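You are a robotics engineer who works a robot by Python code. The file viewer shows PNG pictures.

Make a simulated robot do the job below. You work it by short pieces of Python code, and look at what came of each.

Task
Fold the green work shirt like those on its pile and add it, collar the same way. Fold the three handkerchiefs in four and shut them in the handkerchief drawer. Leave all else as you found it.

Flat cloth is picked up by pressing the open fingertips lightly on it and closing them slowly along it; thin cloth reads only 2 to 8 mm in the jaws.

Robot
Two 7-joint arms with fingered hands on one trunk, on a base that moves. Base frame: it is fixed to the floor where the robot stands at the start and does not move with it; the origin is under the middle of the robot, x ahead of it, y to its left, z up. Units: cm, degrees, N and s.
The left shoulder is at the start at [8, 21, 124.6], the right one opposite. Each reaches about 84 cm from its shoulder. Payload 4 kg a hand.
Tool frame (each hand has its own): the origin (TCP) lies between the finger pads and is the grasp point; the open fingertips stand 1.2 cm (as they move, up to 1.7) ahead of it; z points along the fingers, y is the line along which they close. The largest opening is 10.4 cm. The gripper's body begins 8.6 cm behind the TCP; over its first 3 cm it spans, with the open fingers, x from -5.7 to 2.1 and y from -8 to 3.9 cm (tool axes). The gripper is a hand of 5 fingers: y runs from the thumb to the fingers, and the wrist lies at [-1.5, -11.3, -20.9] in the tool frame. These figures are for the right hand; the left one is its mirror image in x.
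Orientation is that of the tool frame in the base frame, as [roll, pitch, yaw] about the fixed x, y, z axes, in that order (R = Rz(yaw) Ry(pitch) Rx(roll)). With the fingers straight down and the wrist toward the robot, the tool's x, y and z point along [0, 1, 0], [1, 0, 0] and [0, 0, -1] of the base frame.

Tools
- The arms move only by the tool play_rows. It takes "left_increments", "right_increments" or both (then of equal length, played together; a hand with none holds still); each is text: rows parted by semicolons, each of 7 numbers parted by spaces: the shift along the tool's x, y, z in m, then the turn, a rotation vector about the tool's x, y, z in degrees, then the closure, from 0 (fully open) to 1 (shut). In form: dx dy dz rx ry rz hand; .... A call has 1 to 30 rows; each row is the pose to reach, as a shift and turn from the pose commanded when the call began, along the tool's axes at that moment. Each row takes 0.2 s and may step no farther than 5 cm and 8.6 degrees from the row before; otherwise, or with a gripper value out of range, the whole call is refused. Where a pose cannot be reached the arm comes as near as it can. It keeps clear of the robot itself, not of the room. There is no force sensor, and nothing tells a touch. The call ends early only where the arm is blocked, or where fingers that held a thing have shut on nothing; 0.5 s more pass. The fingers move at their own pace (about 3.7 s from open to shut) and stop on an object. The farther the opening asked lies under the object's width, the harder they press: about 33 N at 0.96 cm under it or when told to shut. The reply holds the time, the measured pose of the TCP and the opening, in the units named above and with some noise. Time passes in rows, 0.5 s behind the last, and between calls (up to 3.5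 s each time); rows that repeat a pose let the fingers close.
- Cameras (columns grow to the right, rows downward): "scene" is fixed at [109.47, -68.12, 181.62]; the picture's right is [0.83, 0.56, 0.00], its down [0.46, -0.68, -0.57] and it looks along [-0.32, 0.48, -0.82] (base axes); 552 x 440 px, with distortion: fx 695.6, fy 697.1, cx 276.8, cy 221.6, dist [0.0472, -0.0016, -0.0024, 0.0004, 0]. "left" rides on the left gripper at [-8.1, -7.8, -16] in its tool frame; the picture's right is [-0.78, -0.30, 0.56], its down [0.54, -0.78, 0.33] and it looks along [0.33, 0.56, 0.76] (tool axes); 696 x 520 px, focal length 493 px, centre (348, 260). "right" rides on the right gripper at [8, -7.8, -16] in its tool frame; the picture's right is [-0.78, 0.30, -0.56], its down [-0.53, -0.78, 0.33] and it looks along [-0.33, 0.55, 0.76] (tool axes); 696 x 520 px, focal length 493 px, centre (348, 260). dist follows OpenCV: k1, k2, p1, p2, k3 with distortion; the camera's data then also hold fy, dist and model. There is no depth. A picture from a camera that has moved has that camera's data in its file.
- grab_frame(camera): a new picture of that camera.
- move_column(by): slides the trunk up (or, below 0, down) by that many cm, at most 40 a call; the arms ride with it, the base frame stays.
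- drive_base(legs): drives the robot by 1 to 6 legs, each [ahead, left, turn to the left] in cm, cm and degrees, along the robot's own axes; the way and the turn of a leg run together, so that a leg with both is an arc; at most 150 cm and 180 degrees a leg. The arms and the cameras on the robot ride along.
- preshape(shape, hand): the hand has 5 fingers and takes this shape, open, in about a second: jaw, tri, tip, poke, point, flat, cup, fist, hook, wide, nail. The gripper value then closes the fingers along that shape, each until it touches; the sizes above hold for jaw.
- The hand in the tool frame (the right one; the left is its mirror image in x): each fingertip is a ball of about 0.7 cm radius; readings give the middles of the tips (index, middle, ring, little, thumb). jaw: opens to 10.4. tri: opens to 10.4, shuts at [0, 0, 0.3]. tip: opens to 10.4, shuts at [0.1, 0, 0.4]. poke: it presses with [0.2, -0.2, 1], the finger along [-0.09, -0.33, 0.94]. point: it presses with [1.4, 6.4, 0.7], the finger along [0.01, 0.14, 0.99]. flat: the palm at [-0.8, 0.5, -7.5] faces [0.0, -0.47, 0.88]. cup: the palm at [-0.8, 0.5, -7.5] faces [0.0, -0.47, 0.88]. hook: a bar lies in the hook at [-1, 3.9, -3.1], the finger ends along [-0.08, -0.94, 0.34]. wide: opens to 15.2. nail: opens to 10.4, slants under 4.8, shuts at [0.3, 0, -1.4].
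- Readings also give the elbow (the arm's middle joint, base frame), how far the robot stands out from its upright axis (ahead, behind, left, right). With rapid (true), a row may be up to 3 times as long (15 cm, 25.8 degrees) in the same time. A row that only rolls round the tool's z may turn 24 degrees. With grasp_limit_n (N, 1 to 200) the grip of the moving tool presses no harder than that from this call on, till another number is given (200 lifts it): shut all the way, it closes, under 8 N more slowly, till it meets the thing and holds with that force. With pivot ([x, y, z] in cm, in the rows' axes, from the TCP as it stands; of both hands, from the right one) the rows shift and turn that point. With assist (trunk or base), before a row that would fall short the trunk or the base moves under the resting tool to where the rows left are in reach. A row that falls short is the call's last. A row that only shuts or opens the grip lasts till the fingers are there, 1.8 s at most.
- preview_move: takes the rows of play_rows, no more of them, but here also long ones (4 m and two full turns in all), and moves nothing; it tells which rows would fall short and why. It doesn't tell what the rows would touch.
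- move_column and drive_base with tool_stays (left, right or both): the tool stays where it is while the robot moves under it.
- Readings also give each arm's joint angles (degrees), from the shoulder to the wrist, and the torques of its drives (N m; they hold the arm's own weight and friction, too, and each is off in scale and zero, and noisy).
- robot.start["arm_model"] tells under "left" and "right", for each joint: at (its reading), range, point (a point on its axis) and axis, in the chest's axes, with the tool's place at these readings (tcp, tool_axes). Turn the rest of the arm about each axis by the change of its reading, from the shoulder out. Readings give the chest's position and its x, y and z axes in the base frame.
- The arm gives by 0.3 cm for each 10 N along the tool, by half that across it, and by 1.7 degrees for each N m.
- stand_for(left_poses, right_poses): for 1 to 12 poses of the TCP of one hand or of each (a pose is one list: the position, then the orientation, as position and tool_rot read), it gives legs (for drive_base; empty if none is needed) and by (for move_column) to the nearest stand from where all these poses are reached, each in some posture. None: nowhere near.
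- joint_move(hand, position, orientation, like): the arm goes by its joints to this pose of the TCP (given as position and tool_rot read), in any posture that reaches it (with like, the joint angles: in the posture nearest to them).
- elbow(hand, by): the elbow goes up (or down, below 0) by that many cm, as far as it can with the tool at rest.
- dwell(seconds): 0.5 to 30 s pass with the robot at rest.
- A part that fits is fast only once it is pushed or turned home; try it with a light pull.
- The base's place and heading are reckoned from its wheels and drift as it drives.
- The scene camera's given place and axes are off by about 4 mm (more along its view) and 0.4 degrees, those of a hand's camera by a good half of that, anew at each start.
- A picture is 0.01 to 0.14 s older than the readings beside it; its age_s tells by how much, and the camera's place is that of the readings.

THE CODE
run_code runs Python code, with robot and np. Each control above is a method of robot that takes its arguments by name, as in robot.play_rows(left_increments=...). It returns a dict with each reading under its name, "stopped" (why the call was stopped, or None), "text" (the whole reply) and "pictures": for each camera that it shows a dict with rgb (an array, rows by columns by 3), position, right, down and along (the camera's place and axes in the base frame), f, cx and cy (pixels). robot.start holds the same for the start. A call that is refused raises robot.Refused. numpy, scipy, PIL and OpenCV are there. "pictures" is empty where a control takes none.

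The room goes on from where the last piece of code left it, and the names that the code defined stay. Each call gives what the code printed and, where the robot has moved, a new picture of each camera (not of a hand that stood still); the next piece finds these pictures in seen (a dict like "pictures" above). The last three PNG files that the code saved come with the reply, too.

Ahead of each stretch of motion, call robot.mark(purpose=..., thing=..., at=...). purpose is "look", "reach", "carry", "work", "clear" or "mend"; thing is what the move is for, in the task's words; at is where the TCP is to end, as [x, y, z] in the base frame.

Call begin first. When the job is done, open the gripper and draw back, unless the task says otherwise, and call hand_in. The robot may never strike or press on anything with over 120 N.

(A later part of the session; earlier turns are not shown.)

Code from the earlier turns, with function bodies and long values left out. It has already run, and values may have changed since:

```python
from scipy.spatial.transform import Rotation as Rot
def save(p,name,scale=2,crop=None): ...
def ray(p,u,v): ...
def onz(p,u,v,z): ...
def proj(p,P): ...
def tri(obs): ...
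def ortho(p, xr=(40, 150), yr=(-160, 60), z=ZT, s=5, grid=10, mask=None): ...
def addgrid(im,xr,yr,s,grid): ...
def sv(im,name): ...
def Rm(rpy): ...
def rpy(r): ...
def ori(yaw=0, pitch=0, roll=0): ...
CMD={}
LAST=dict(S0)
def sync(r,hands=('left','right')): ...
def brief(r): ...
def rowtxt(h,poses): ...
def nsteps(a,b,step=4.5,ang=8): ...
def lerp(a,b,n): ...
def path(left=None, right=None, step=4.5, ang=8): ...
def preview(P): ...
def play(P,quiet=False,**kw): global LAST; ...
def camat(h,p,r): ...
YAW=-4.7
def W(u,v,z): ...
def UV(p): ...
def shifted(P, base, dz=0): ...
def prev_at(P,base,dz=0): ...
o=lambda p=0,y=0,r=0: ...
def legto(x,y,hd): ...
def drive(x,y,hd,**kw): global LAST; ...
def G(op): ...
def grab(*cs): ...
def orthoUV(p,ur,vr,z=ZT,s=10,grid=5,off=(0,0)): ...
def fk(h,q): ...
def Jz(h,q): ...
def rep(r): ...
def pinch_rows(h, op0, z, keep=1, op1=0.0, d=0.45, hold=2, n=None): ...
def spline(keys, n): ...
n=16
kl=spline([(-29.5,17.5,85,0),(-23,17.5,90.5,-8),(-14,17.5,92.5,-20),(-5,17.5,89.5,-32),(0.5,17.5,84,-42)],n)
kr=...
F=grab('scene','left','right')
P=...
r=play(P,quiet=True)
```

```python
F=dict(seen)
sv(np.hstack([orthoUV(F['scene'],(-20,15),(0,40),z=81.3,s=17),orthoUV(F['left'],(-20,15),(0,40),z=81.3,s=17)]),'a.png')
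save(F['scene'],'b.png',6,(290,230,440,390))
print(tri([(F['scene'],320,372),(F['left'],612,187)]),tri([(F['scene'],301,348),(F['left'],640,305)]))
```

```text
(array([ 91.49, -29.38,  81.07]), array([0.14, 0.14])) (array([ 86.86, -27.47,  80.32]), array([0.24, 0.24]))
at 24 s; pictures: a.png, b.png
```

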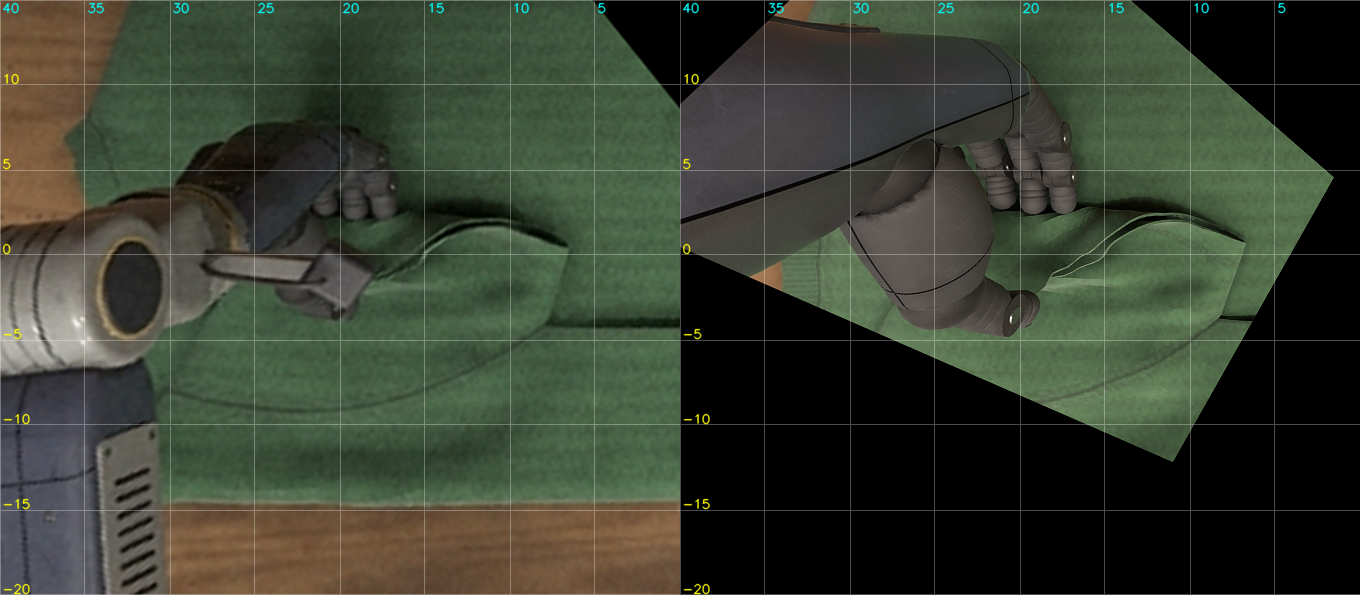

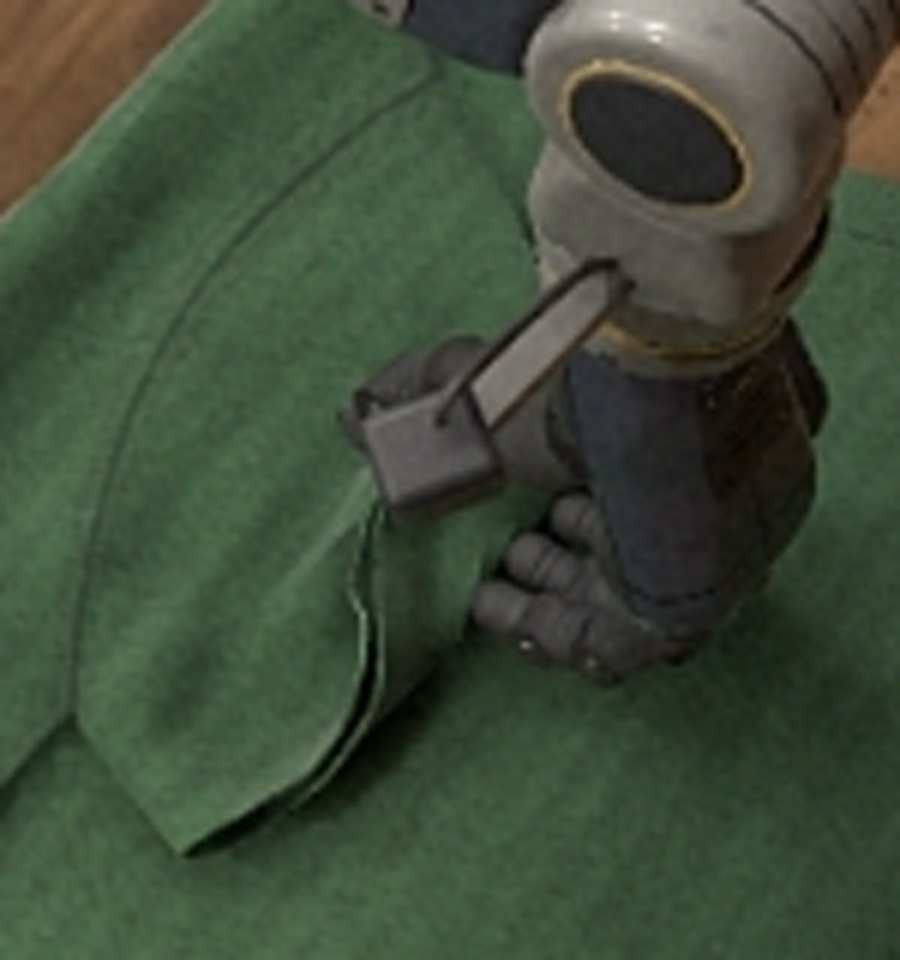

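```python
n=14
kl=spline([(1,17.5,84,-36),(1,19,84.2,-10),(6,19.5,83.4,8),(12.5,19.5,84,10),(16,18,92,10)],n)
kr=spline([(-7.2,-30.3,84,-45),(-3.5,-30.3,84.2,-38),(1,-30.3,85.5,-24),(6,-30.3,88.5,-10),(10,-30.3,92,5)],n)
P={'left':[(W(*k[:3]),o(k[3]),G(4.5)) for k in kl],'right':[(W(*k[:3]),o(k[3]),G(4.5)) for k in kr]}
def chk(P):
    for h,w in P.items():
        a=[tuple(CMD[h])]+list(w)
        print(h,'max step',max(np.linalg.norm(np.array(a[i+1][0])-a[i][0]) for i in range(len(w))).round(2),'max turn',max(np.degrees((a[i][1].inv()*a[i+1][1]).magnitude()) for i in range(len(w))).round(2),'min z',min(x[0][2] for x in w).round(2))
chk(P)
def tprev(P):
    n=len(next(iter(P.values()))); idx=np.unique(np.linspace(0,n-1,min(n,30)).round().astype(int))
    t=robot.preview_move(**{h+'_increments':rowtxt(h,[P[h][i] for i in idx]) for h in P})['text']
    ok='every row is in reach' in t
    if not ok: print('\n'.join(l for l in t.split('\n') if 'fingertips' not in l))
    return ok
if tprev(P): r=play(P)
F=grab('scene','left','right')
sv(np.hstack([orthoUV(F['scene'],(-42,40),(-30,45),z=80.8,s=9),orthoUV(F['right'],(-42,40),(-50,25),z=80.4,s=9)]),'a.png')
```

```text
left max step 2.93 max turn 7.7 min z 83.05
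right max step 1.7 max turn 4.39 min z 84.01
t 27.3 stopped None base [30.45, -37.39, -5.1] chest [31.11, -37.28, 124.57]
  left [107.71, -19.24, 92.16] [170.0, 0.1, 85.3] open 4.41 q [-0.9, 53.9, 16.1, 44.5, -3.2, -50.8, -13.3] elb [63.3, -19.8, 105.4]
  right [97.83, -66.93, 92.1] [174.9, -0.1, 85.3] open 4.5 q [37.0, 71.5, -87.3, 61.1, 49.8, -46.1, 34.9] elb [56.7, -79.2, 115.0]
at 27 s; pictures: scene, right, left, a.png
```

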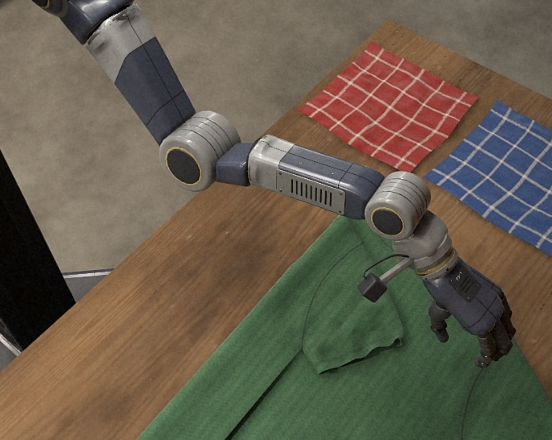

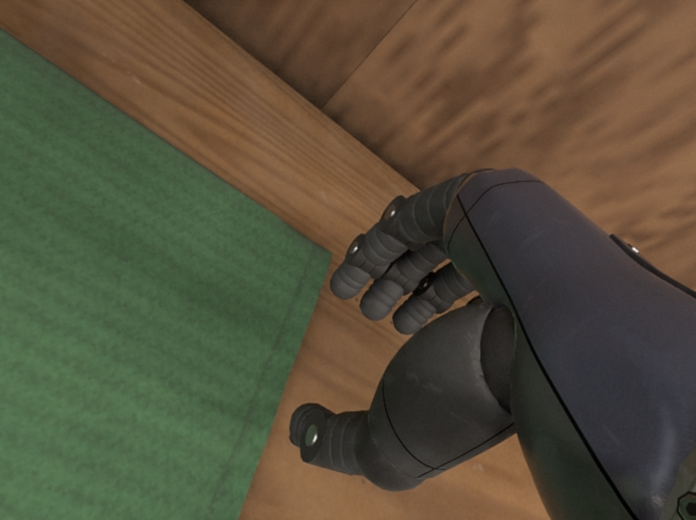

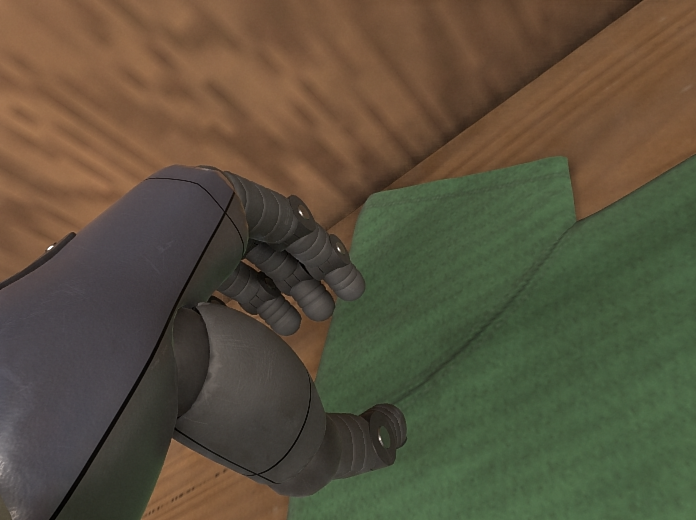

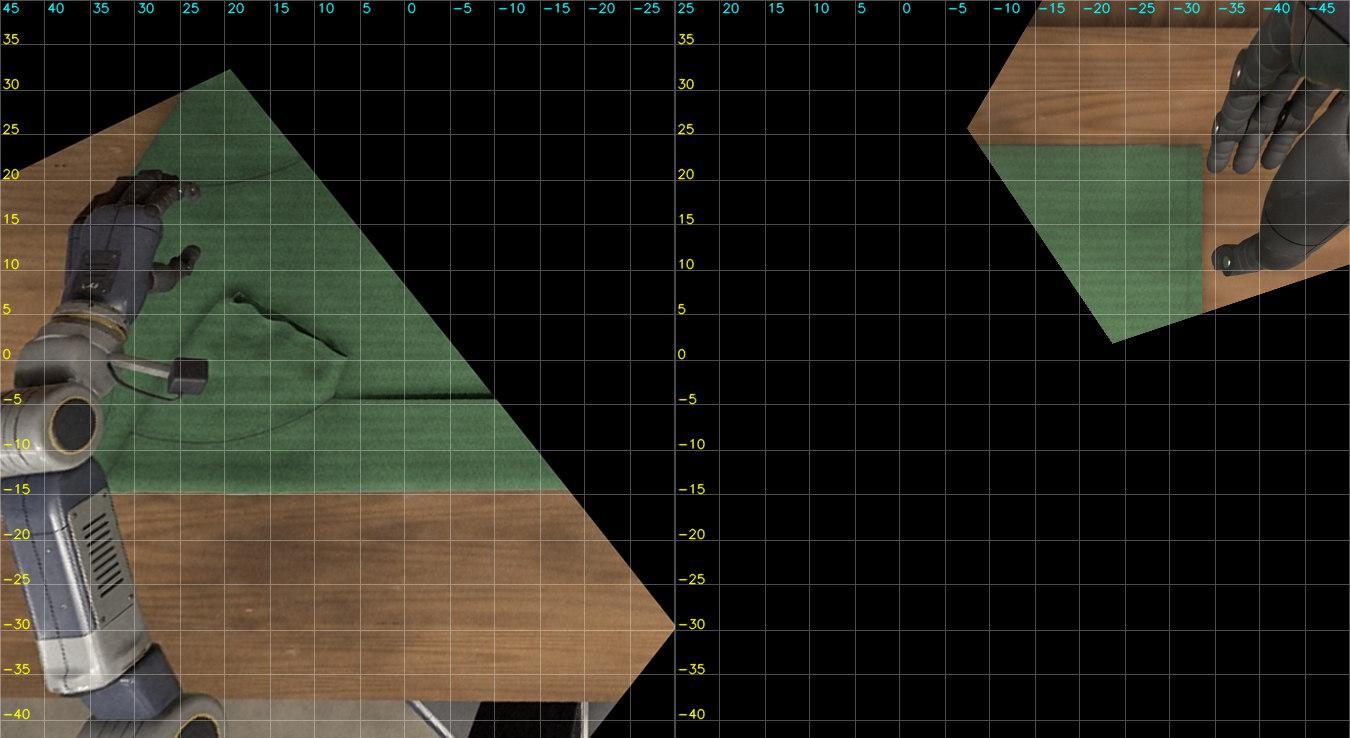

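```python
sv(np.hstack([orthoUV(F['left'],(10,45),(0,40),z=80.3,s=17),orthoUV(F['right'],(10,45),(-45,-5),z=80.3,s=17)]),'a.png')
P={'left':[(W(30.5,17,85),o(1),.6),(W(30.5,17,81),o(1),.6),(W(13,17,92),o(20),1),(W(-2,17,84),o(42),1)],
   'right':[(W(20.5,-30.3,85),o(1),.6),(W(20.5,-30.3,81),o(1),.6),(W(13,-30.3,86),o(25),1),(W(7,-30.3,83.6),o(45),1)]}
for ub in (-44,-42.5):
    b=W(ub,-6.5,0); print(ub,b); prev_at(P,(b[0],b[1],YAW))
print(UV(LAST['robot x, y, heading']))
```

```text
-44 [ 46.01535467 -38.87284863   0.        ]
every row is in reach
left fingertips at the last pose, as now bent (base frame): [[76.6, -18.4, 85.7], [76.8, -16.7, 85.7], [76.7, -15.1, 86.1], [76.2, -13.4, 87.1], [72.2, -17.4, 81.8]]
right fingertips at the last pose, as now bent (base frame): [[81.6, -65.2, 85.5], [81.3, -66.9, 85.5], [81.0, -68.5, 85.8], [80.1, -70.0, 86.8], [77.1, -65.4, 81.3]]
-42.5 [ 47.51031075 -38.9957564    0.        ]
every row is in reach
left fingertips at the last pose, as now bent (base frame): [[75.1, -18.3, 85.7], [75.3, -16.6, 85.7], [75.2, -15.0, 86.1], [74.7, -13.3, 87.1], [70.7, -17.3, 81.8]]
right fingertips at the last pose, as now bent (base frame): [[80.1, -65.1, 85.5], [79.8, -66.8, 85.5], [79.5, -68.3, 85.8], [78.6, -69.9, 86.8], [75.6, -65.3, 81.3]]
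[-59.63  -6.3 ]
at 27 s; pictures: scene, a.png
```

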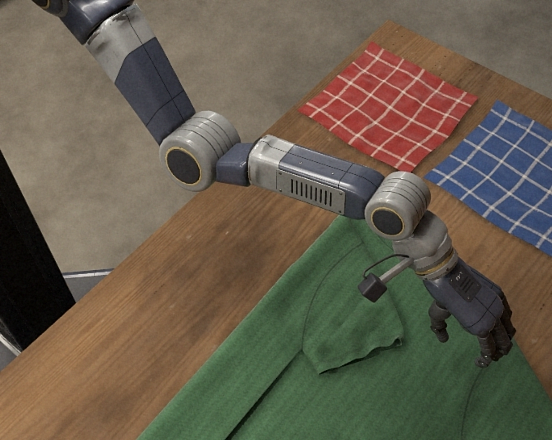

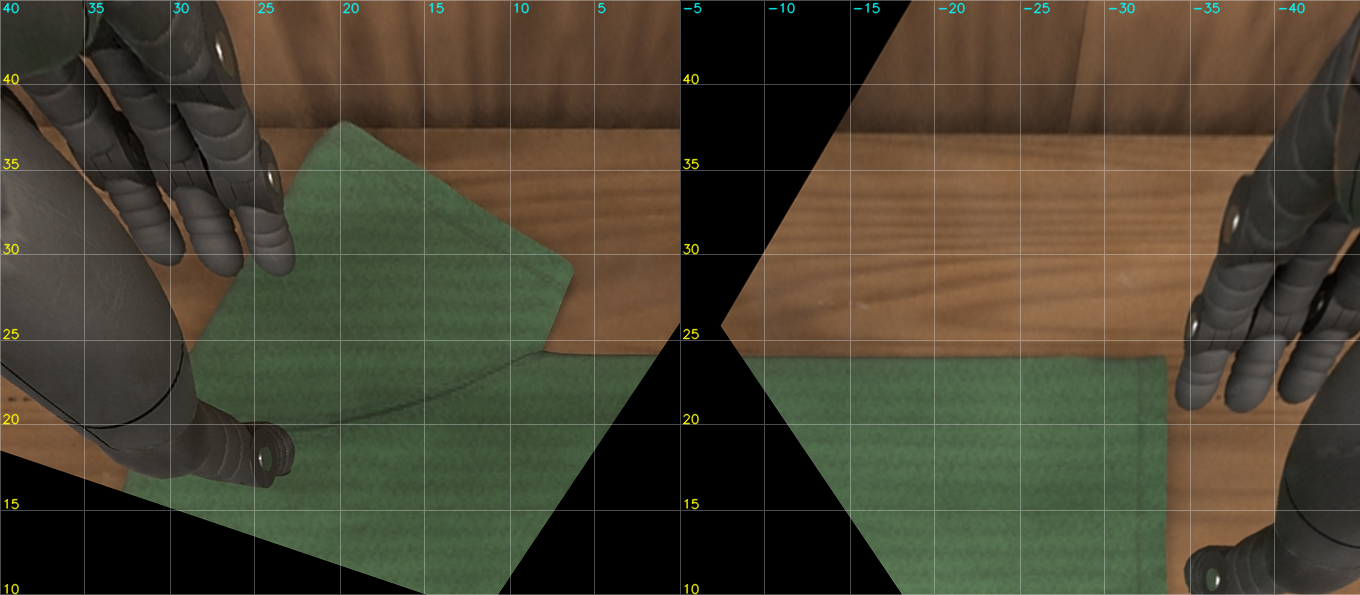

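```python
robot.mark(purpose='reach',thing='green work shirt, far sleeve and hem',at=W(31.3,17,81).round(1).tolist())
b=W(-43,-6.4,0)
r=drive(b[0],b[1],YAW,tool_stays='both')
gl=(31.3,17); gr=(20.2,-30.3)
P=path(left=[(W(*gl,85),o(1),G(4.5))],right=[(W(*gr,85),o(1),G(4.5))],step=3)
if tprev(P): r=play(P)
F=grab('left','right')
sv(np.hstack([orthoUV(F['left'],(10,45),(0,40),z=80.3,s=17),orthoUV(F['right'],(10,45),(-45,-5),z=80.3,s=17)]),'a.png')
```

```text
t 31.2 stopped None base [47.15, -38.49, -4.5] chest [47.51, -38.56, 124.51]
  left [107.55, -19.17, 92.11] [169.9, 0.0, 85.2] open 4.41 q [-6.1, 23.5, 17.4, 93.0, 3.1, -69.2, -13.1] elb [66.7, -20.6, 96.2]
  right [97.78, -66.91, 92.11] [174.9, -0.1, 85.3] open 4.5 q [65.7, 64.6, -98.2, 103.7, 32.5, -58.1, 49.9] elb [61.0, -86.3, 111.9]
t 32.9 stopped None base [47.13, -38.49, -4.5] chest [47.69, -38.55, 124.47]
  left [123.11, -21.57, 84.91] [179.0, 0.0, 85.3] open 4.41 q [0.1, 58.2, 14.0, 26.6, -6.3, -46.3, -9.1] elb [81.1, -20.5, 107.0]
  right [108.1, -67.84, 84.99] [179.3, 0.1, 85.5] open 4.5 q [44.9, 63.7, -93.3, 69.5, 42.4, -46.3, 39.5] elb [69.6, -81.7, 111.3]
at 33 s; pictures: scene, right, left, a.png
```

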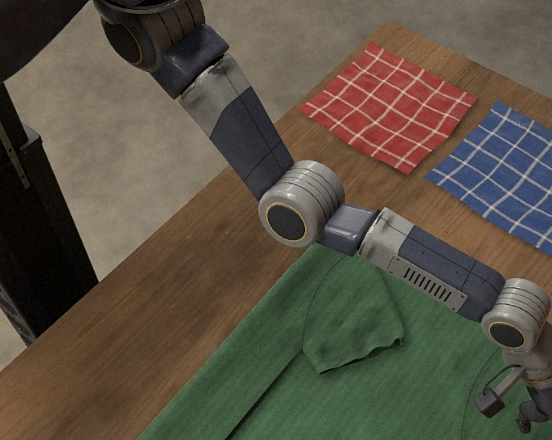

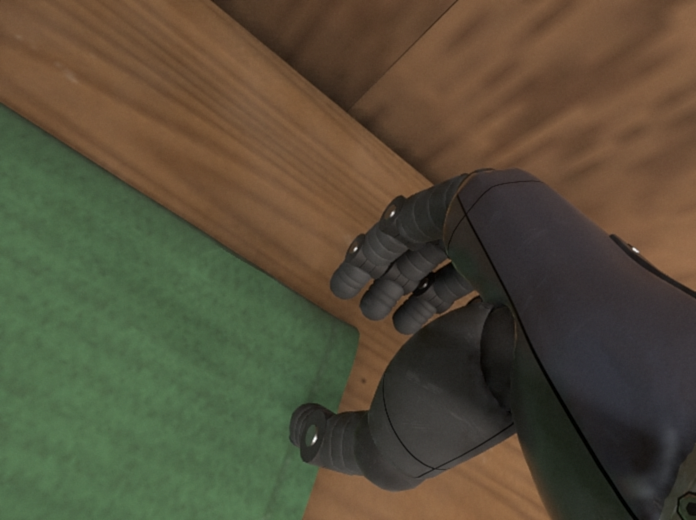

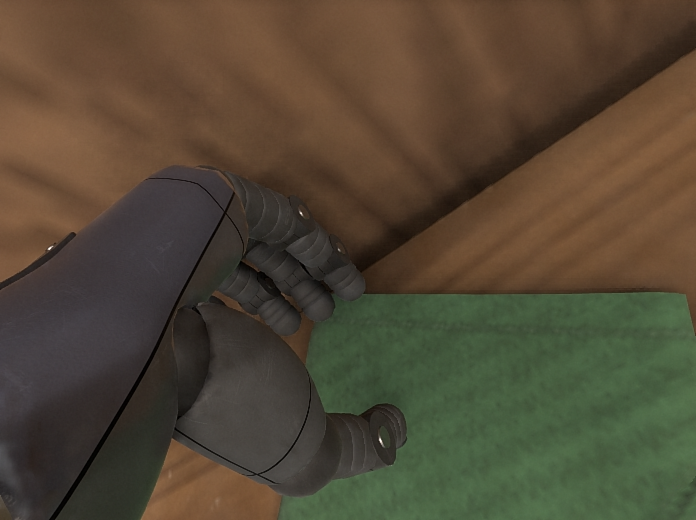

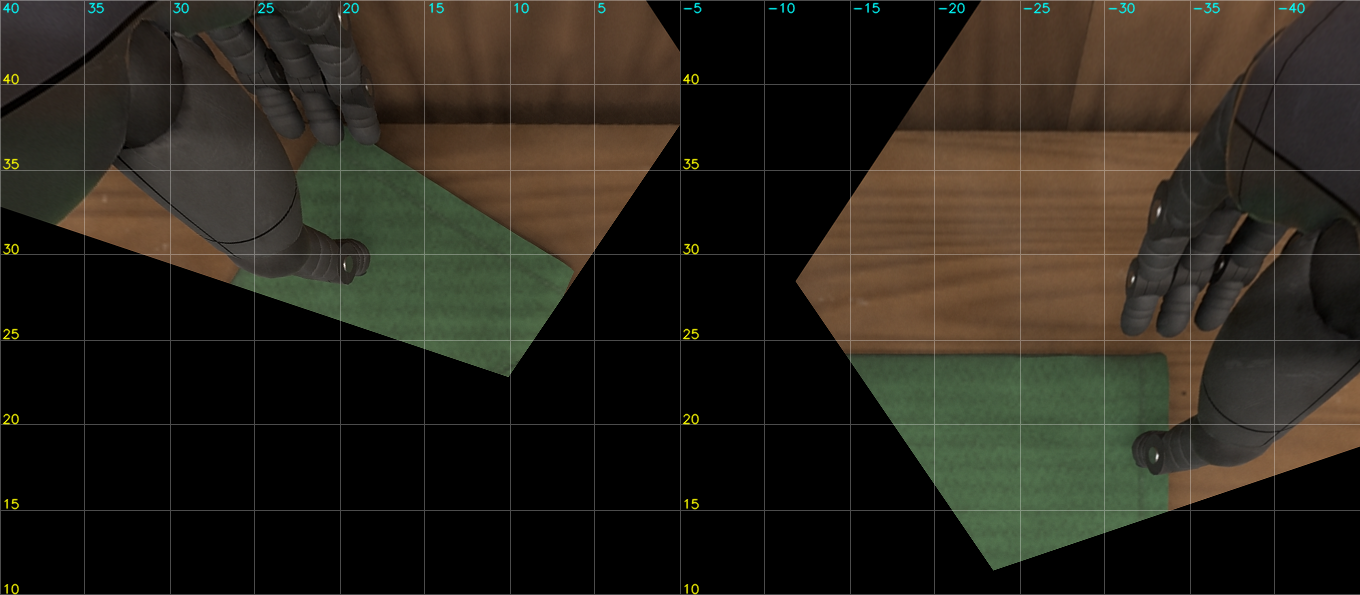

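```python
P=path(left=[(W(*gl,82.2),o(1),G(4.5)),(W(*gl,81.05),o(1),G(4.5))],right=[(W(*gr,82.2),o(1),G(4.5)),(W(*gr,81.05),o(1),G(4.5))],step=1.5)
assert tprev(P)
r=play(P,quiet=True); rep(r)
assert all(r[h+'_position'][2]>81.17 for h in ('left','right'))
robot.mark(purpose='work',thing='green work shirt, fold far side in',at=W(-4,17,84).round(1).tolist())
P={h:pinch_rows(h,4.5,81.05,keep=-1) for h in ('left','right')}
r=play(P,quiet=True); rep(r)
r=play(path(left=[(W(28,17,85),o(3),1)],right=[(W(17.4,-30.3,83.3),o(5),1)],step=1.2),quiet=True); rep(r)
```

```text
left cmd z 81.05 pos [31.37 16.97] 81.36 op 4.44 tq [0.46, 14.18, -0.3, 5.36, -0.13, 0.58, 0.05] tipz [0.32, 0.43, 0.06, -1.16, 0.3]
right cmd z 81.05 pos [ 20.11 -30.28] 81.33 op 4.53 tq [-0.66, 13.02, 1.9, 1.97, 0.0, 0.21, -0.05] tipz [0.41, 0.35, -0.01, -1.2, 0.35]
left cmd z 81.05 pos [29.44 17.02] 81.35 op 0.45 tq [-0.55, 12.11, -0.16, 4.51, 0.04, 0.1, -0.04] tipz [0.42, 0.29, -0.01, -1.2, -0.08]
right cmd z 81.05 pos [ 18.28 -30.12] 81.33 op 0.51 tq [0.46, 12.78, 1.82, 1.28, -0.28, -0.16, -0.11] tipz [0.42, 0.28, 0.08, -1.22, -0.27]
left cmd z 85.00 pos [28.06 17.01] 84.97 op 0.18 tq [0.44, 14.78, -0.37, 6.99, 0.03, 0.84, 0.04] tipz [0.47, 0.23, 0.03, -1.14, -0.08]
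right cmd z 83.30 pos [ 17.4  -30.28] 83.31 op 0.21 tq [0.0, 14.2, 3.3, 3.43, -0.46, 0.55, 0.0] tipz [0.45, 0.4, -0.09, -1.16, -0.14]
at 39 s; pictures: scene, right, left
```

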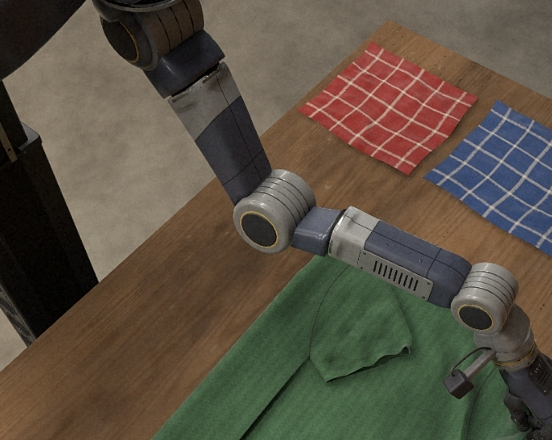

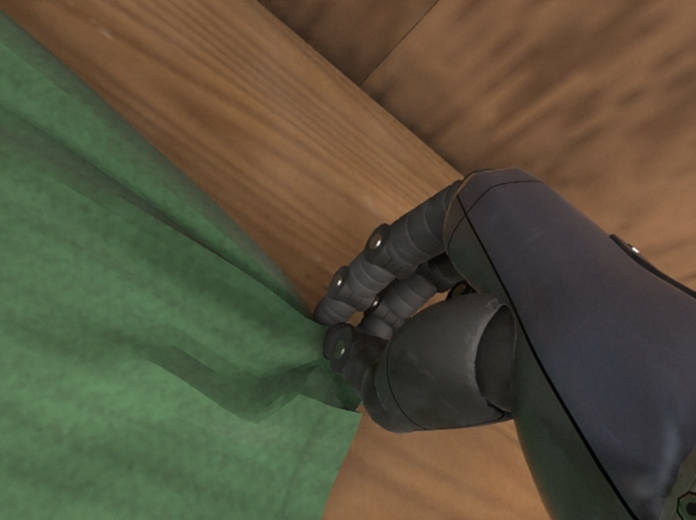

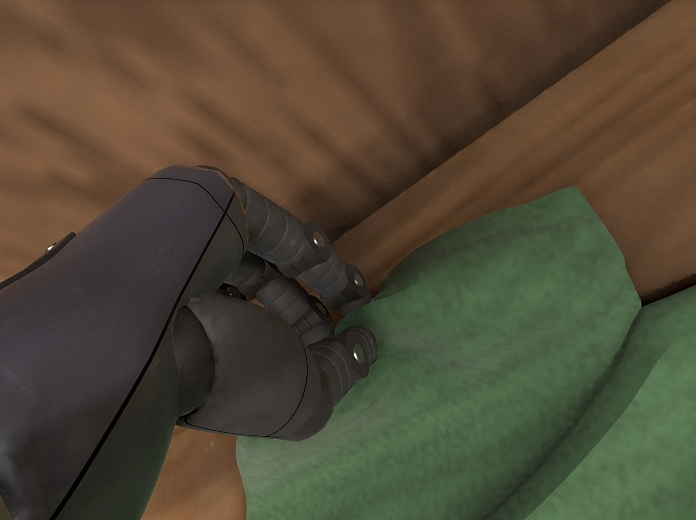

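```python
F2=dict(seen)
sv(np.hstack([orthoUV(F2['scene'],(-25,40),(-25,40),z=80.8,s=10),orthoUV(F2['left'],(-25,40),(0,35),z=80.5,s=10),orthoUV(F2['right'],(-25,40),(-45,-10),z=80.5,s=10)]),'a.png')
```

```text
at 39 s; pictures: a.png
```

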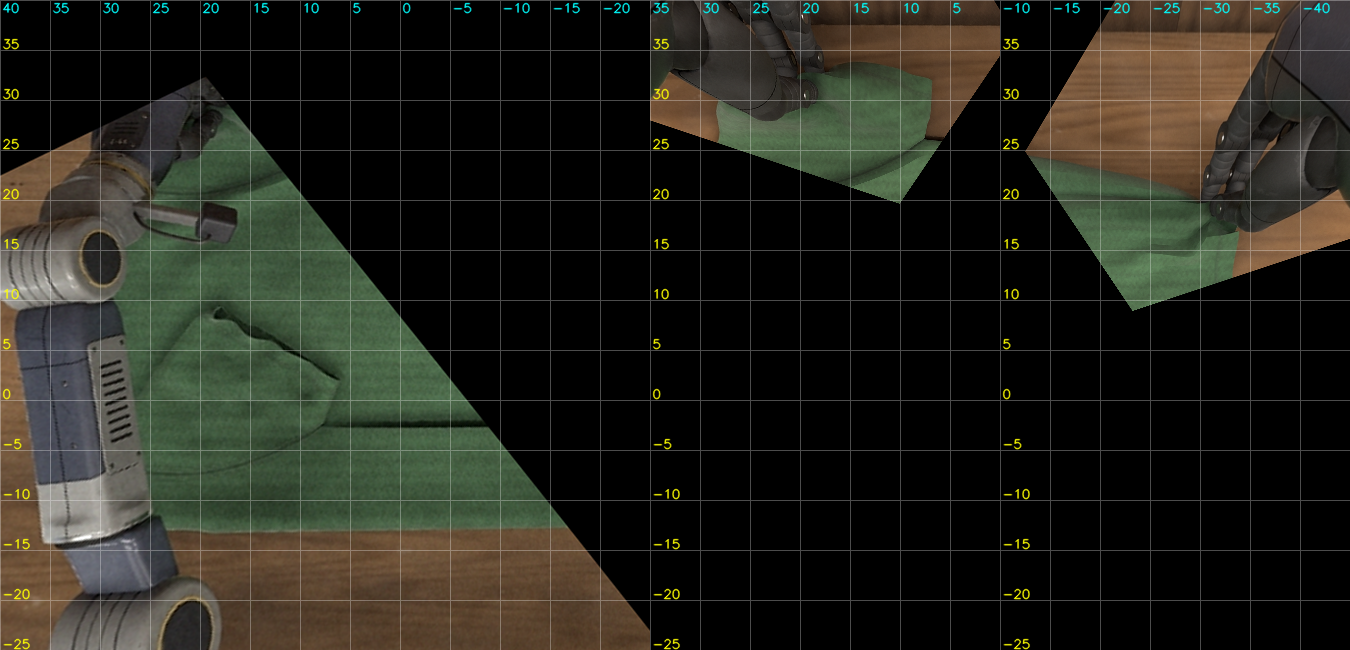

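```python
n=16
kl=spline([(28,17,85,3),(22,17,90.3,10),(13.5,17,92.3,20),(4.5,17,89.8,32),(-1.4,17,84.5,42)],n)
kr=spline([(17.4,-30.3,83.3,5),(15.8,-30.3,84.4,15),(13.6,-30.3,85,26),(11.2,-30.3,84.8,37),(9.0,-30.3,83.8,46)],n)
P={'left':[(W(*k[:3]),o(k[3]),1) for k in kl],'right':[(W(*k[:3]),o(k[3]),1) for k in kr]}
chk(P); assert tprev(P)
r=play(P); rep(r)
F=grab('scene','left','right')
sv(np.hstack([orthoUV(F['scene'],(-25,30),(-25,40),z=81,s=10),orthoUV(F['left'],(-25,30),(0,35),z=81,s=10),orthoUV(F['right'],(-25,30),(-45,-10),z=80.8,s=10)]),'a.png')
```

```text
left max step 2.41 max turn 3.06 min z 84.5
right max step 0.61 max turn 2.85 min z 83.6
t 43.1 stopped None base [47.13, -38.49, -4.5] chest [47.29, -38.5, 124.46]
  left [90.44, -18.87, 84.45] [138.0, -0.1, 85.3] open 0.15 q [-17.2, -34.1, 14.3, 103.3, 21.4, 9.0, -12.5] elb [39.5, -11.8, 100.7]
  right [96.95, -66.97, 83.84] [134.3, 0.1, 85.2] open 0.18 q [104.4, 31.4, -130.3, 88.3, -95.9, -24.8, 126.2] elb [46.7, -75.4, 99.5]
left cmd z 84.50 pos [-1.36 17.08] 84.45 op 0.15 tq [-0.23, -0.95, 1.18, 7.58, -0.11, 1.09, 0.05] tipz [0.56, 0.23, 0.03, -1.14, -0.17]
right cmd z 83.80 pos [  9.07 -30.33] 83.84 op 0.18 tq [-0.11, 3.71, 2.01, 6.55, -0.37, -0.71, -0.02] tipz [0.42, 0.47, -0.09, -1.16, -0.14]
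at 43 s; pictures: scene, right, left, a.png
```

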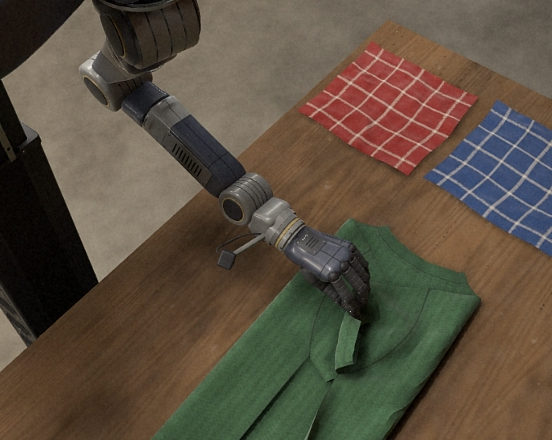

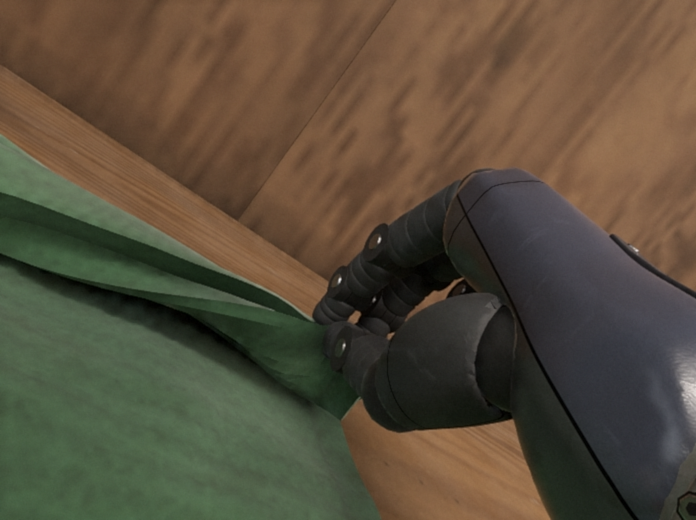

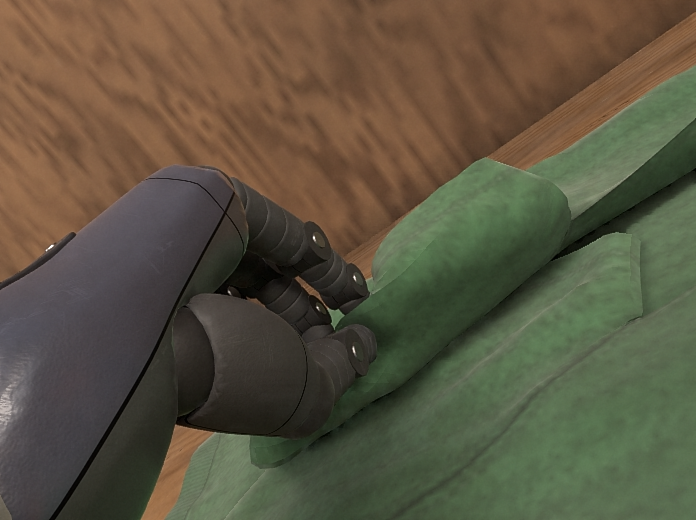

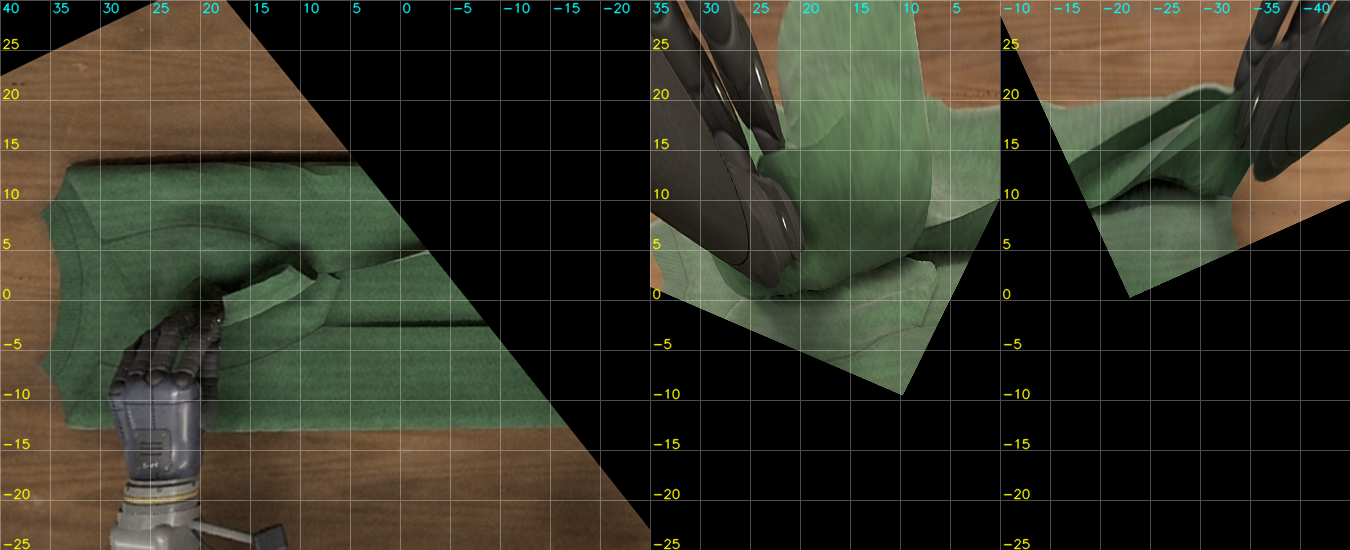

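```python
robot.mark(purpose='clear',thing='green work shirt',at=W(-14,18,90).round(1).tolist())
P=path(left=[(W(-1.4,17,84.3),o(42),1)],right=[(W(7.6,-30.3,83.6),o(46),1)],step=0.7)
cur={h:P[h][-1] for h in P}
P['left']+=lerp(cur['left'],(W(-1.6,17,84.5),o(34),G(4.5)),8)
P['right']+=lerp(cur['right'],(W(7.0,-30.3,84.1),o(40),G(4.5)),8)
n=14
kl=spline([(-1.6,17,84.5,34),(-2.0,17.3,84.5,10),(-7,17.6,83.7,-6),(-13.5,17.8,84,-8),(-16,18,90,-5)],n)
kr=spline([(7,-30.3,84.1,40),(4.5,-30.3,84.1,24),(1,-30.3,83.8,8),(-2.5,-30.3,85,0),(-4,-30.3,91,0)],n)
P['left']+=[(W(*k[:3]),o(k[3]),G(4.5)) for k in kl]; P['right']+=[(W(*k[:3]),o(k[3]),G(4.5)) for k in kr]
chk(P); assert tprev(P)
r=play(P)
F=grab('scene','left','right')
sv(np.hstack([orthoUV(F['scene'],(-25,30),(-25,40),z=81,s=10),orthoUV(F['left'],(-25,30),(0,35),z=81,s=10),orthoUV(F['right'],(-25,30),(-45,-10),z=80.8,s=10)]),'a.png')
```

```text
left max step 2.13 max turn 7.18 min z 83.33
right max step 2.04 max turn 4.86 min z 83.6
t 49.0 stopped None base [47.13, -38.49, -4.5] chest [47.3, -38.57, 124.62]
  left [76.02, -16.71, 89.99] [-175.1, 0.1, 85.3] open 4.44 q [-2.3, -33.3, 18.4, 140.4, 16.2, -76.4, -10.0] elb [38.7, -16.7, 100.6]
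  right [83.96, -65.92, 90.96] [-179.7, 0.0, 85.5] open 4.47 q [74.3, 86.5, -124.6, 126.0, 24.4, -51.5, 80.6] elb [57.8, -89.8, 123.9]
at 49 s; pictures: scene, right, left, a.png
```

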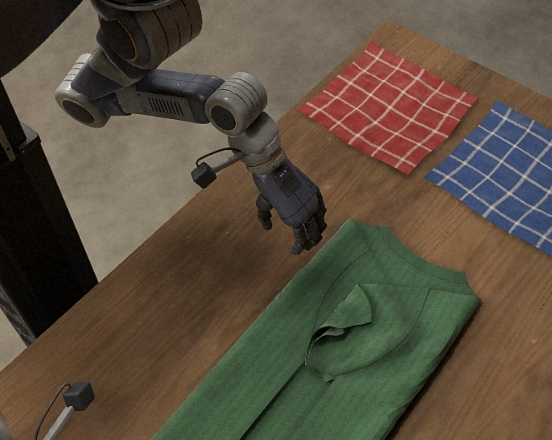

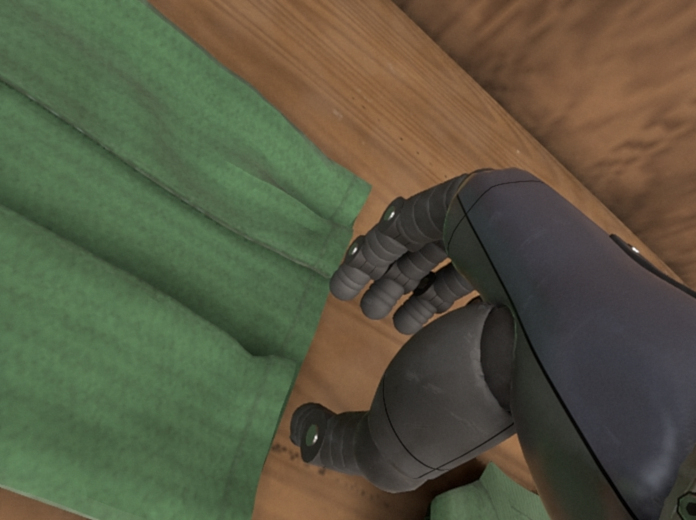

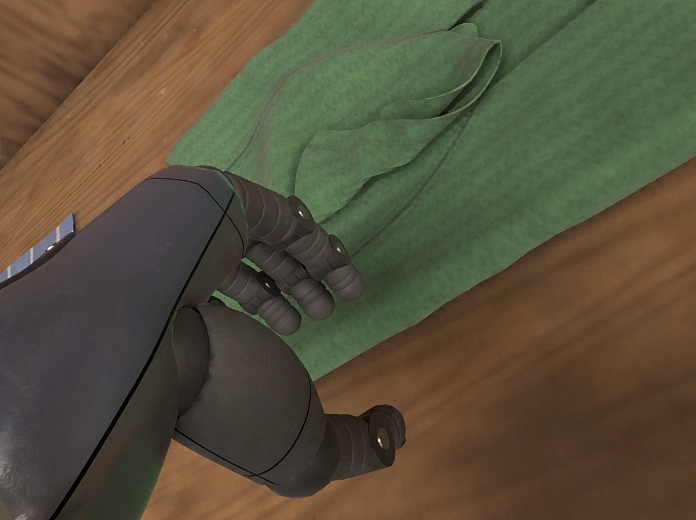

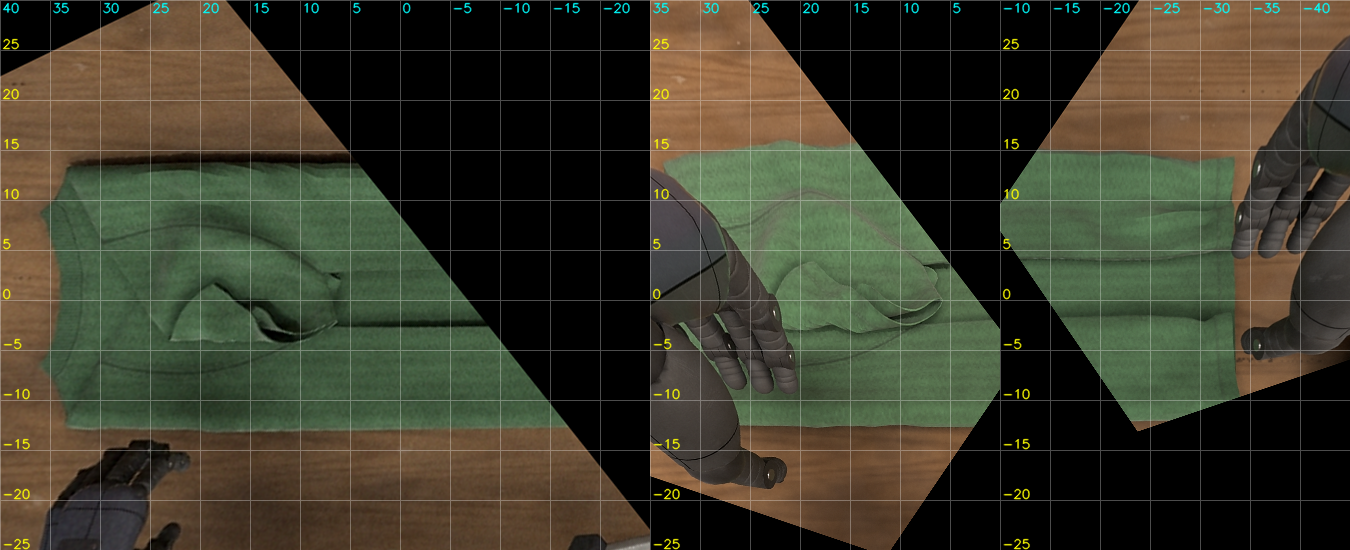

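```python
def oh(yaw,tip=0,axis=-90):
    # hand with heading yaw (bench frame), tipped by 'tip' toward heading 'axis'
    a=np.radians(YAW+axis); ax=np.array([np.sin(a),-np.cos(a),0])
    return Rot.from_rotvec(ax*np.radians(tip))*ori(YAW+yaw,1)
def ptest(P,stand,dz=0):
    b=W(stand[0],stand[1],0); Q=shifted(P,(b[0],b[1],YAW+stand[2]),dz)
    t=robot.preview_move(**{h+'_increments':rowtxt(h,Q[h]) for h in Q})['text']
    return ' | '.join(l[:230] for l in t.split('\n') if 'fingertips' not in l)
def hemplan(dv):
    ul,ur=11.3,-9.8
    ks=[(-29.5,90,0,0),(-29.5,81,0,0),(-27.5,81,0,0),(-22,92,8,0),(-13,100,15,0),(-13+dv,100,15,dv),(22,94,30,dv),(28,84,42,dv),(28,84,20,dv),(36,84,-5,dv),(36,92,0,dv)]
    return {'left':[(W(ul,v-d,z),oh(-98,t),.6) for v,z,t,d in ks],'right':[(W(ur,v-d,z),oh(-78,t),.6) for v,z,t,d in ks]}
for st,dv in [((-48,0,-45),35),((-48,5,-45),35),((-47,5,-35),35),((-47,-3,-35),40),((-48,5,-55),35)]:
    print(st,dv,ptest(hemplan(dv),st))
```

```text
(-48, 0, -45) 35 left hand would fall short: row 9 (row 9: the arm would meet the other arm; short by 0.0 cm and 19.0 degrees; another posture of the arm reaches the last pose; with assist the robot looks for a place from which the rows are in rea | right hand would fall short: row 5, 6, 7, 8, 9 (row 5: the arm would meet the other arm; short by 1.5 cm and 1.0 degrees; no clear posture reaches the last pose from here; it does with the base -7.1 cm ahead and 7.1 to the left an
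(-48, 5, -45) 35 left hand would fall short: row 10 (row 10: the arm would meet the other arm; short by 7.1 cm and 23.0 degrees; another posture of the arm reaches the last pose; with assist the robot looks for a place from which the rows are in r | right hand would fall short: row 7, 8, 9 (row 7: the arm would meet the other arm; short by 2.9 cm and 7.0 degrees; the last pose is in reach with the trunk moved by -10.0 cm; with assist the robot looks for a place from which the
(-47, 5, -35) 35 left hand would fall short: row 9 (row 9: the arm would meet the other arm; short by 0.0 cm and 4.0 degrees; another posture of the arm reaches the last pose; with assist the robot looks for a place from which the rows are in reac | right hand would fall short: row 8, 9 (row 8: the arm would meet the other arm; short by 11.3 cm and 12.0 degrees; the last pose is in reach with the trunk moved by -5.0 cm; with assist the robot looks for a place from which the r
(-47, -3, -35) 40 left hand would fall short: row 10 (row 10: the arm would meet the other arm; short by 7.1 cm and 24.0 degrees; another posture of the arm reaches the last pose; with assist the robot looks for a place from which the rows are in r | right hand would fall short: row 7, 8, 9 (row 7: the arm would meet the other arm; short by 6.2 cm and 12.0 degrees; the last pose is in reach with the trunk moved by -10.0 cm; with assist the robot looks for a place from which th
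(-48, 5, -55) 35 left hand would fall short: row 10 (row 10: the arm would meet the other arm; short by 7.2 cm and 23.0 degrees; another posture of the arm reaches the last pose; with assist the robot looks for a place from which the rows are in r | right hand would fall short: row 5, 6, 7, 8, 9 (row 5: the arm would meet the other arm; short by 1.0 cm and 1.0 degrees; the last pose is in reach with the trunk moved by 15.0 cm; with assist the robot looks for a place from whic
at 49 s; pictures: scene
```

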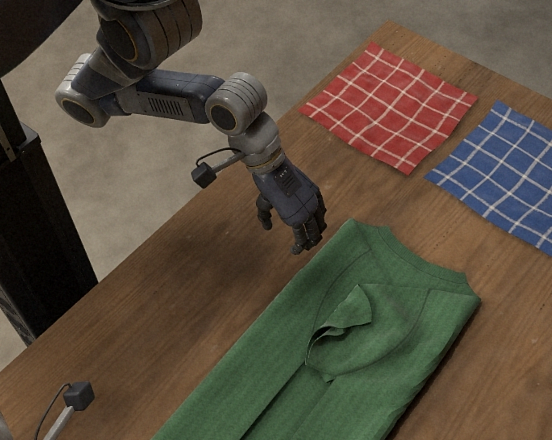

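```python
import time
def hemplan(dv,yl,yr,tmax=42):
    ul,ur=11.3,-9.8
    ks=[(-29.5,90,0,0),(-29.5,81,0,0),(-22,92,8,0),(-15,100,15,0),(-15+dv,100,15,dv),(22,94,30,dv),(28,84,tmax,dv),(28,84,15,dv),(36,84,-5,dv),(36,92,0,dv)]
    return {'left':[(W(ul,v-d,z),oh(yl,t),.6) for v,z,t,d in ks],'right':[(W(ur,v-d,z),oh(yr,t),.6) for v,z,t,d in ks]}
def short(t): 
    import re
    return 'OK' if 'every row' in t else ' | '.join(re.findall(r'(\w+ hand) would fall short: (row [\d, ]+) \(row \d+: ([^;]*); (short by [\d.]+ cm and [\d.]+)',t).__repr__().split('), ('))
t0=time.time()
for st in [(-48,-5,-45),(-48,-5,-65),(-48,2,-65)]:
  for dv in (40,48):
    for yl,yr in [(-98,-78),(-100,-65),(-90,-55)]:
        print(st,dv,yl,yr,short(ptest(hemplan(dv,yl,yr),st)))
print(time.time()-t0)
```

```text
(-48, -5, -45) 40 -98 -78 [('left hand', 'row 8', 'the arm would meet the other arm', 'short by 0.0 cm and 25.0' | 'right hand', 'row 4, 5, 6, 7, 8', 'the arm would meet the other arm', 'short by 6.6 cm and 4.0')]
(-48, -5, -45) 40 -100 -65 [('left hand', 'row 8', 'the arm would meet the other arm', 'short by 0.0 cm and 4.0' | 'right hand', 'row 4, 5, 6, 7, 8', 'the arm would meet the other arm', 'short by 6.6 cm and 4.0')]
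(-48, -5, -45) 40 -90 -55 [('left hand', 'row 9', 'the arm would meet the other arm', 'short by 7.2 cm and 19.0' | 'right hand', 'row 4, 5, 6, 7, 8', 'the arm would meet the other arm', 'short by 4.6 cm and 3.0')]
(-48, -5, -45) 48 -98 -78 [('left hand', 'row 8', 'the arm would meet the other arm', 'short by 0.0 cm and 4.0' | 'right hand', 'row 4, 5, 6, 7, 8', 'the arm would meet the other arm', 'short by 6.6 cm and 4.0')]
(-48, -5, -45) 48 -100 -65 [('left hand', 'row 7', 'the arm would meet the other arm', 'short by 9.8 cm and 10.0' | 'right hand', 'row 4, 5, 6', 'the arm would meet the other arm', 'short by 6.6 cm and 4.0')]
(-48, -5, -45) 48 -90 -55 [('left hand', 'row 4', 'the arm would meet the other arm', 'short by 2.5 cm and 2.0' | 'right hand', 'row 4', 'the arm would meet the other arm', 'short by 4.6 cm and 3.0')]
(-48, -5, -65) 40 -98 -78 [('left hand', 'row 10', 'the arm would meet the other arm', 'short by 1.1 cm and 1.0' | 'right hand', 'row 4, 5, 6, 7, 8', 'the arm would meet the other arm', 'short by 4.4 cm and 3.0')]
(-48, -5, -65) 40 -100 -65 [('left hand', 'row 4', 'the arm would meet the other arm', 'short by 2.5 cm and 2.0' | 'right hand', 'row 4, 7, 8', 'the arm would meet the other arm', 'short by 4.4 cm and 3.0')]
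(-48, -5, -65) 40 -90 -55 [('left hand', 'row 4', 'the arm would meet the other arm', 'short by 2.5 cm and 2.0' | 'right hand', 'row 4, 7, 8', 'the arm would meet the other arm', 'short by 4.4 cm and 3.0')]
(-48, -5, -65) 48 -98 -78 [('right hand', 'row 4, 5, 6, 7, 8', 'the arm would meet the other arm', 'short by 4.4 cm and 3.0')]
(-48, -5, -65) 48 -100 -65 [('right hand', 'row 4, 5, 6, 7', 'the arm would meet the other arm', 'short by 4.4 cm and 3.0')]
(-48, -5, -65) 48 -90 -55 [('right hand', 'row 4, 5, 6', 'the arm would meet the other arm', 'short by 4.4 cm and 3.0')]
(-48, 2, -65) 40 -98 -78 [('left hand', 'row 9', 'the arm would meet the other arm', 'short by 7.2 cm and 19.0' | 'right hand', 'row 4, 5, 6, 7, 8', 'the arm would meet the other arm', 'short by 10.2 cm and 7.0')]
(-48, 2, -65) 40 -100 -65 [('left hand', 'row 8', 'the arm would meet the other arm', 'short by 0.0 cm and 4.0' | 'right hand', 'row 4, 5, 6, 7, 8', 'the arm would meet the other arm', 'short by 9.2 cm and 6.0')]
(-48, 2, -65) 40 -90 -55 [('left hand', 'row 8', 'the arm would meet the other arm', 'short by 0.0 cm and 4.0' | 'right hand', 'row 4, 5, 6, 7, 8', 'the arm would meet the other arm', 'short by 6.8 cm and 4.0')]
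(-48, 2, -65) 48 -98 -78 [('left hand', 'row 8', 'the arm would meet the other arm', 'short by 0.0 cm and 4.0' | 'right hand', 'row 4, 5, 6, 7, 8', 'the arm would meet the other arm', 'short by 10.2 cm and 7.0')]
(-48, 2, -65) 48 -100 -65 [('left hand', 'row 7', 'the arm would meet the other arm', 'short by 9.8 cm and 10.0' | 'right hand', 'row 4, 5, 6', 'the arm would meet the other arm', 'short by 9.2 cm and 6.0')]
(-48, 2, -65) 48 -90 -55 [('left hand', 'row 6', 'the arm would meet the other arm', 'short by 7.4 cm and 9.0' | 'right hand', 'row 4, 5, 6', 'the arm would meet the other arm', 'short by 6.8 cm and 4.0')]
11.431255578994751
at 49 s; pictures: scene
```

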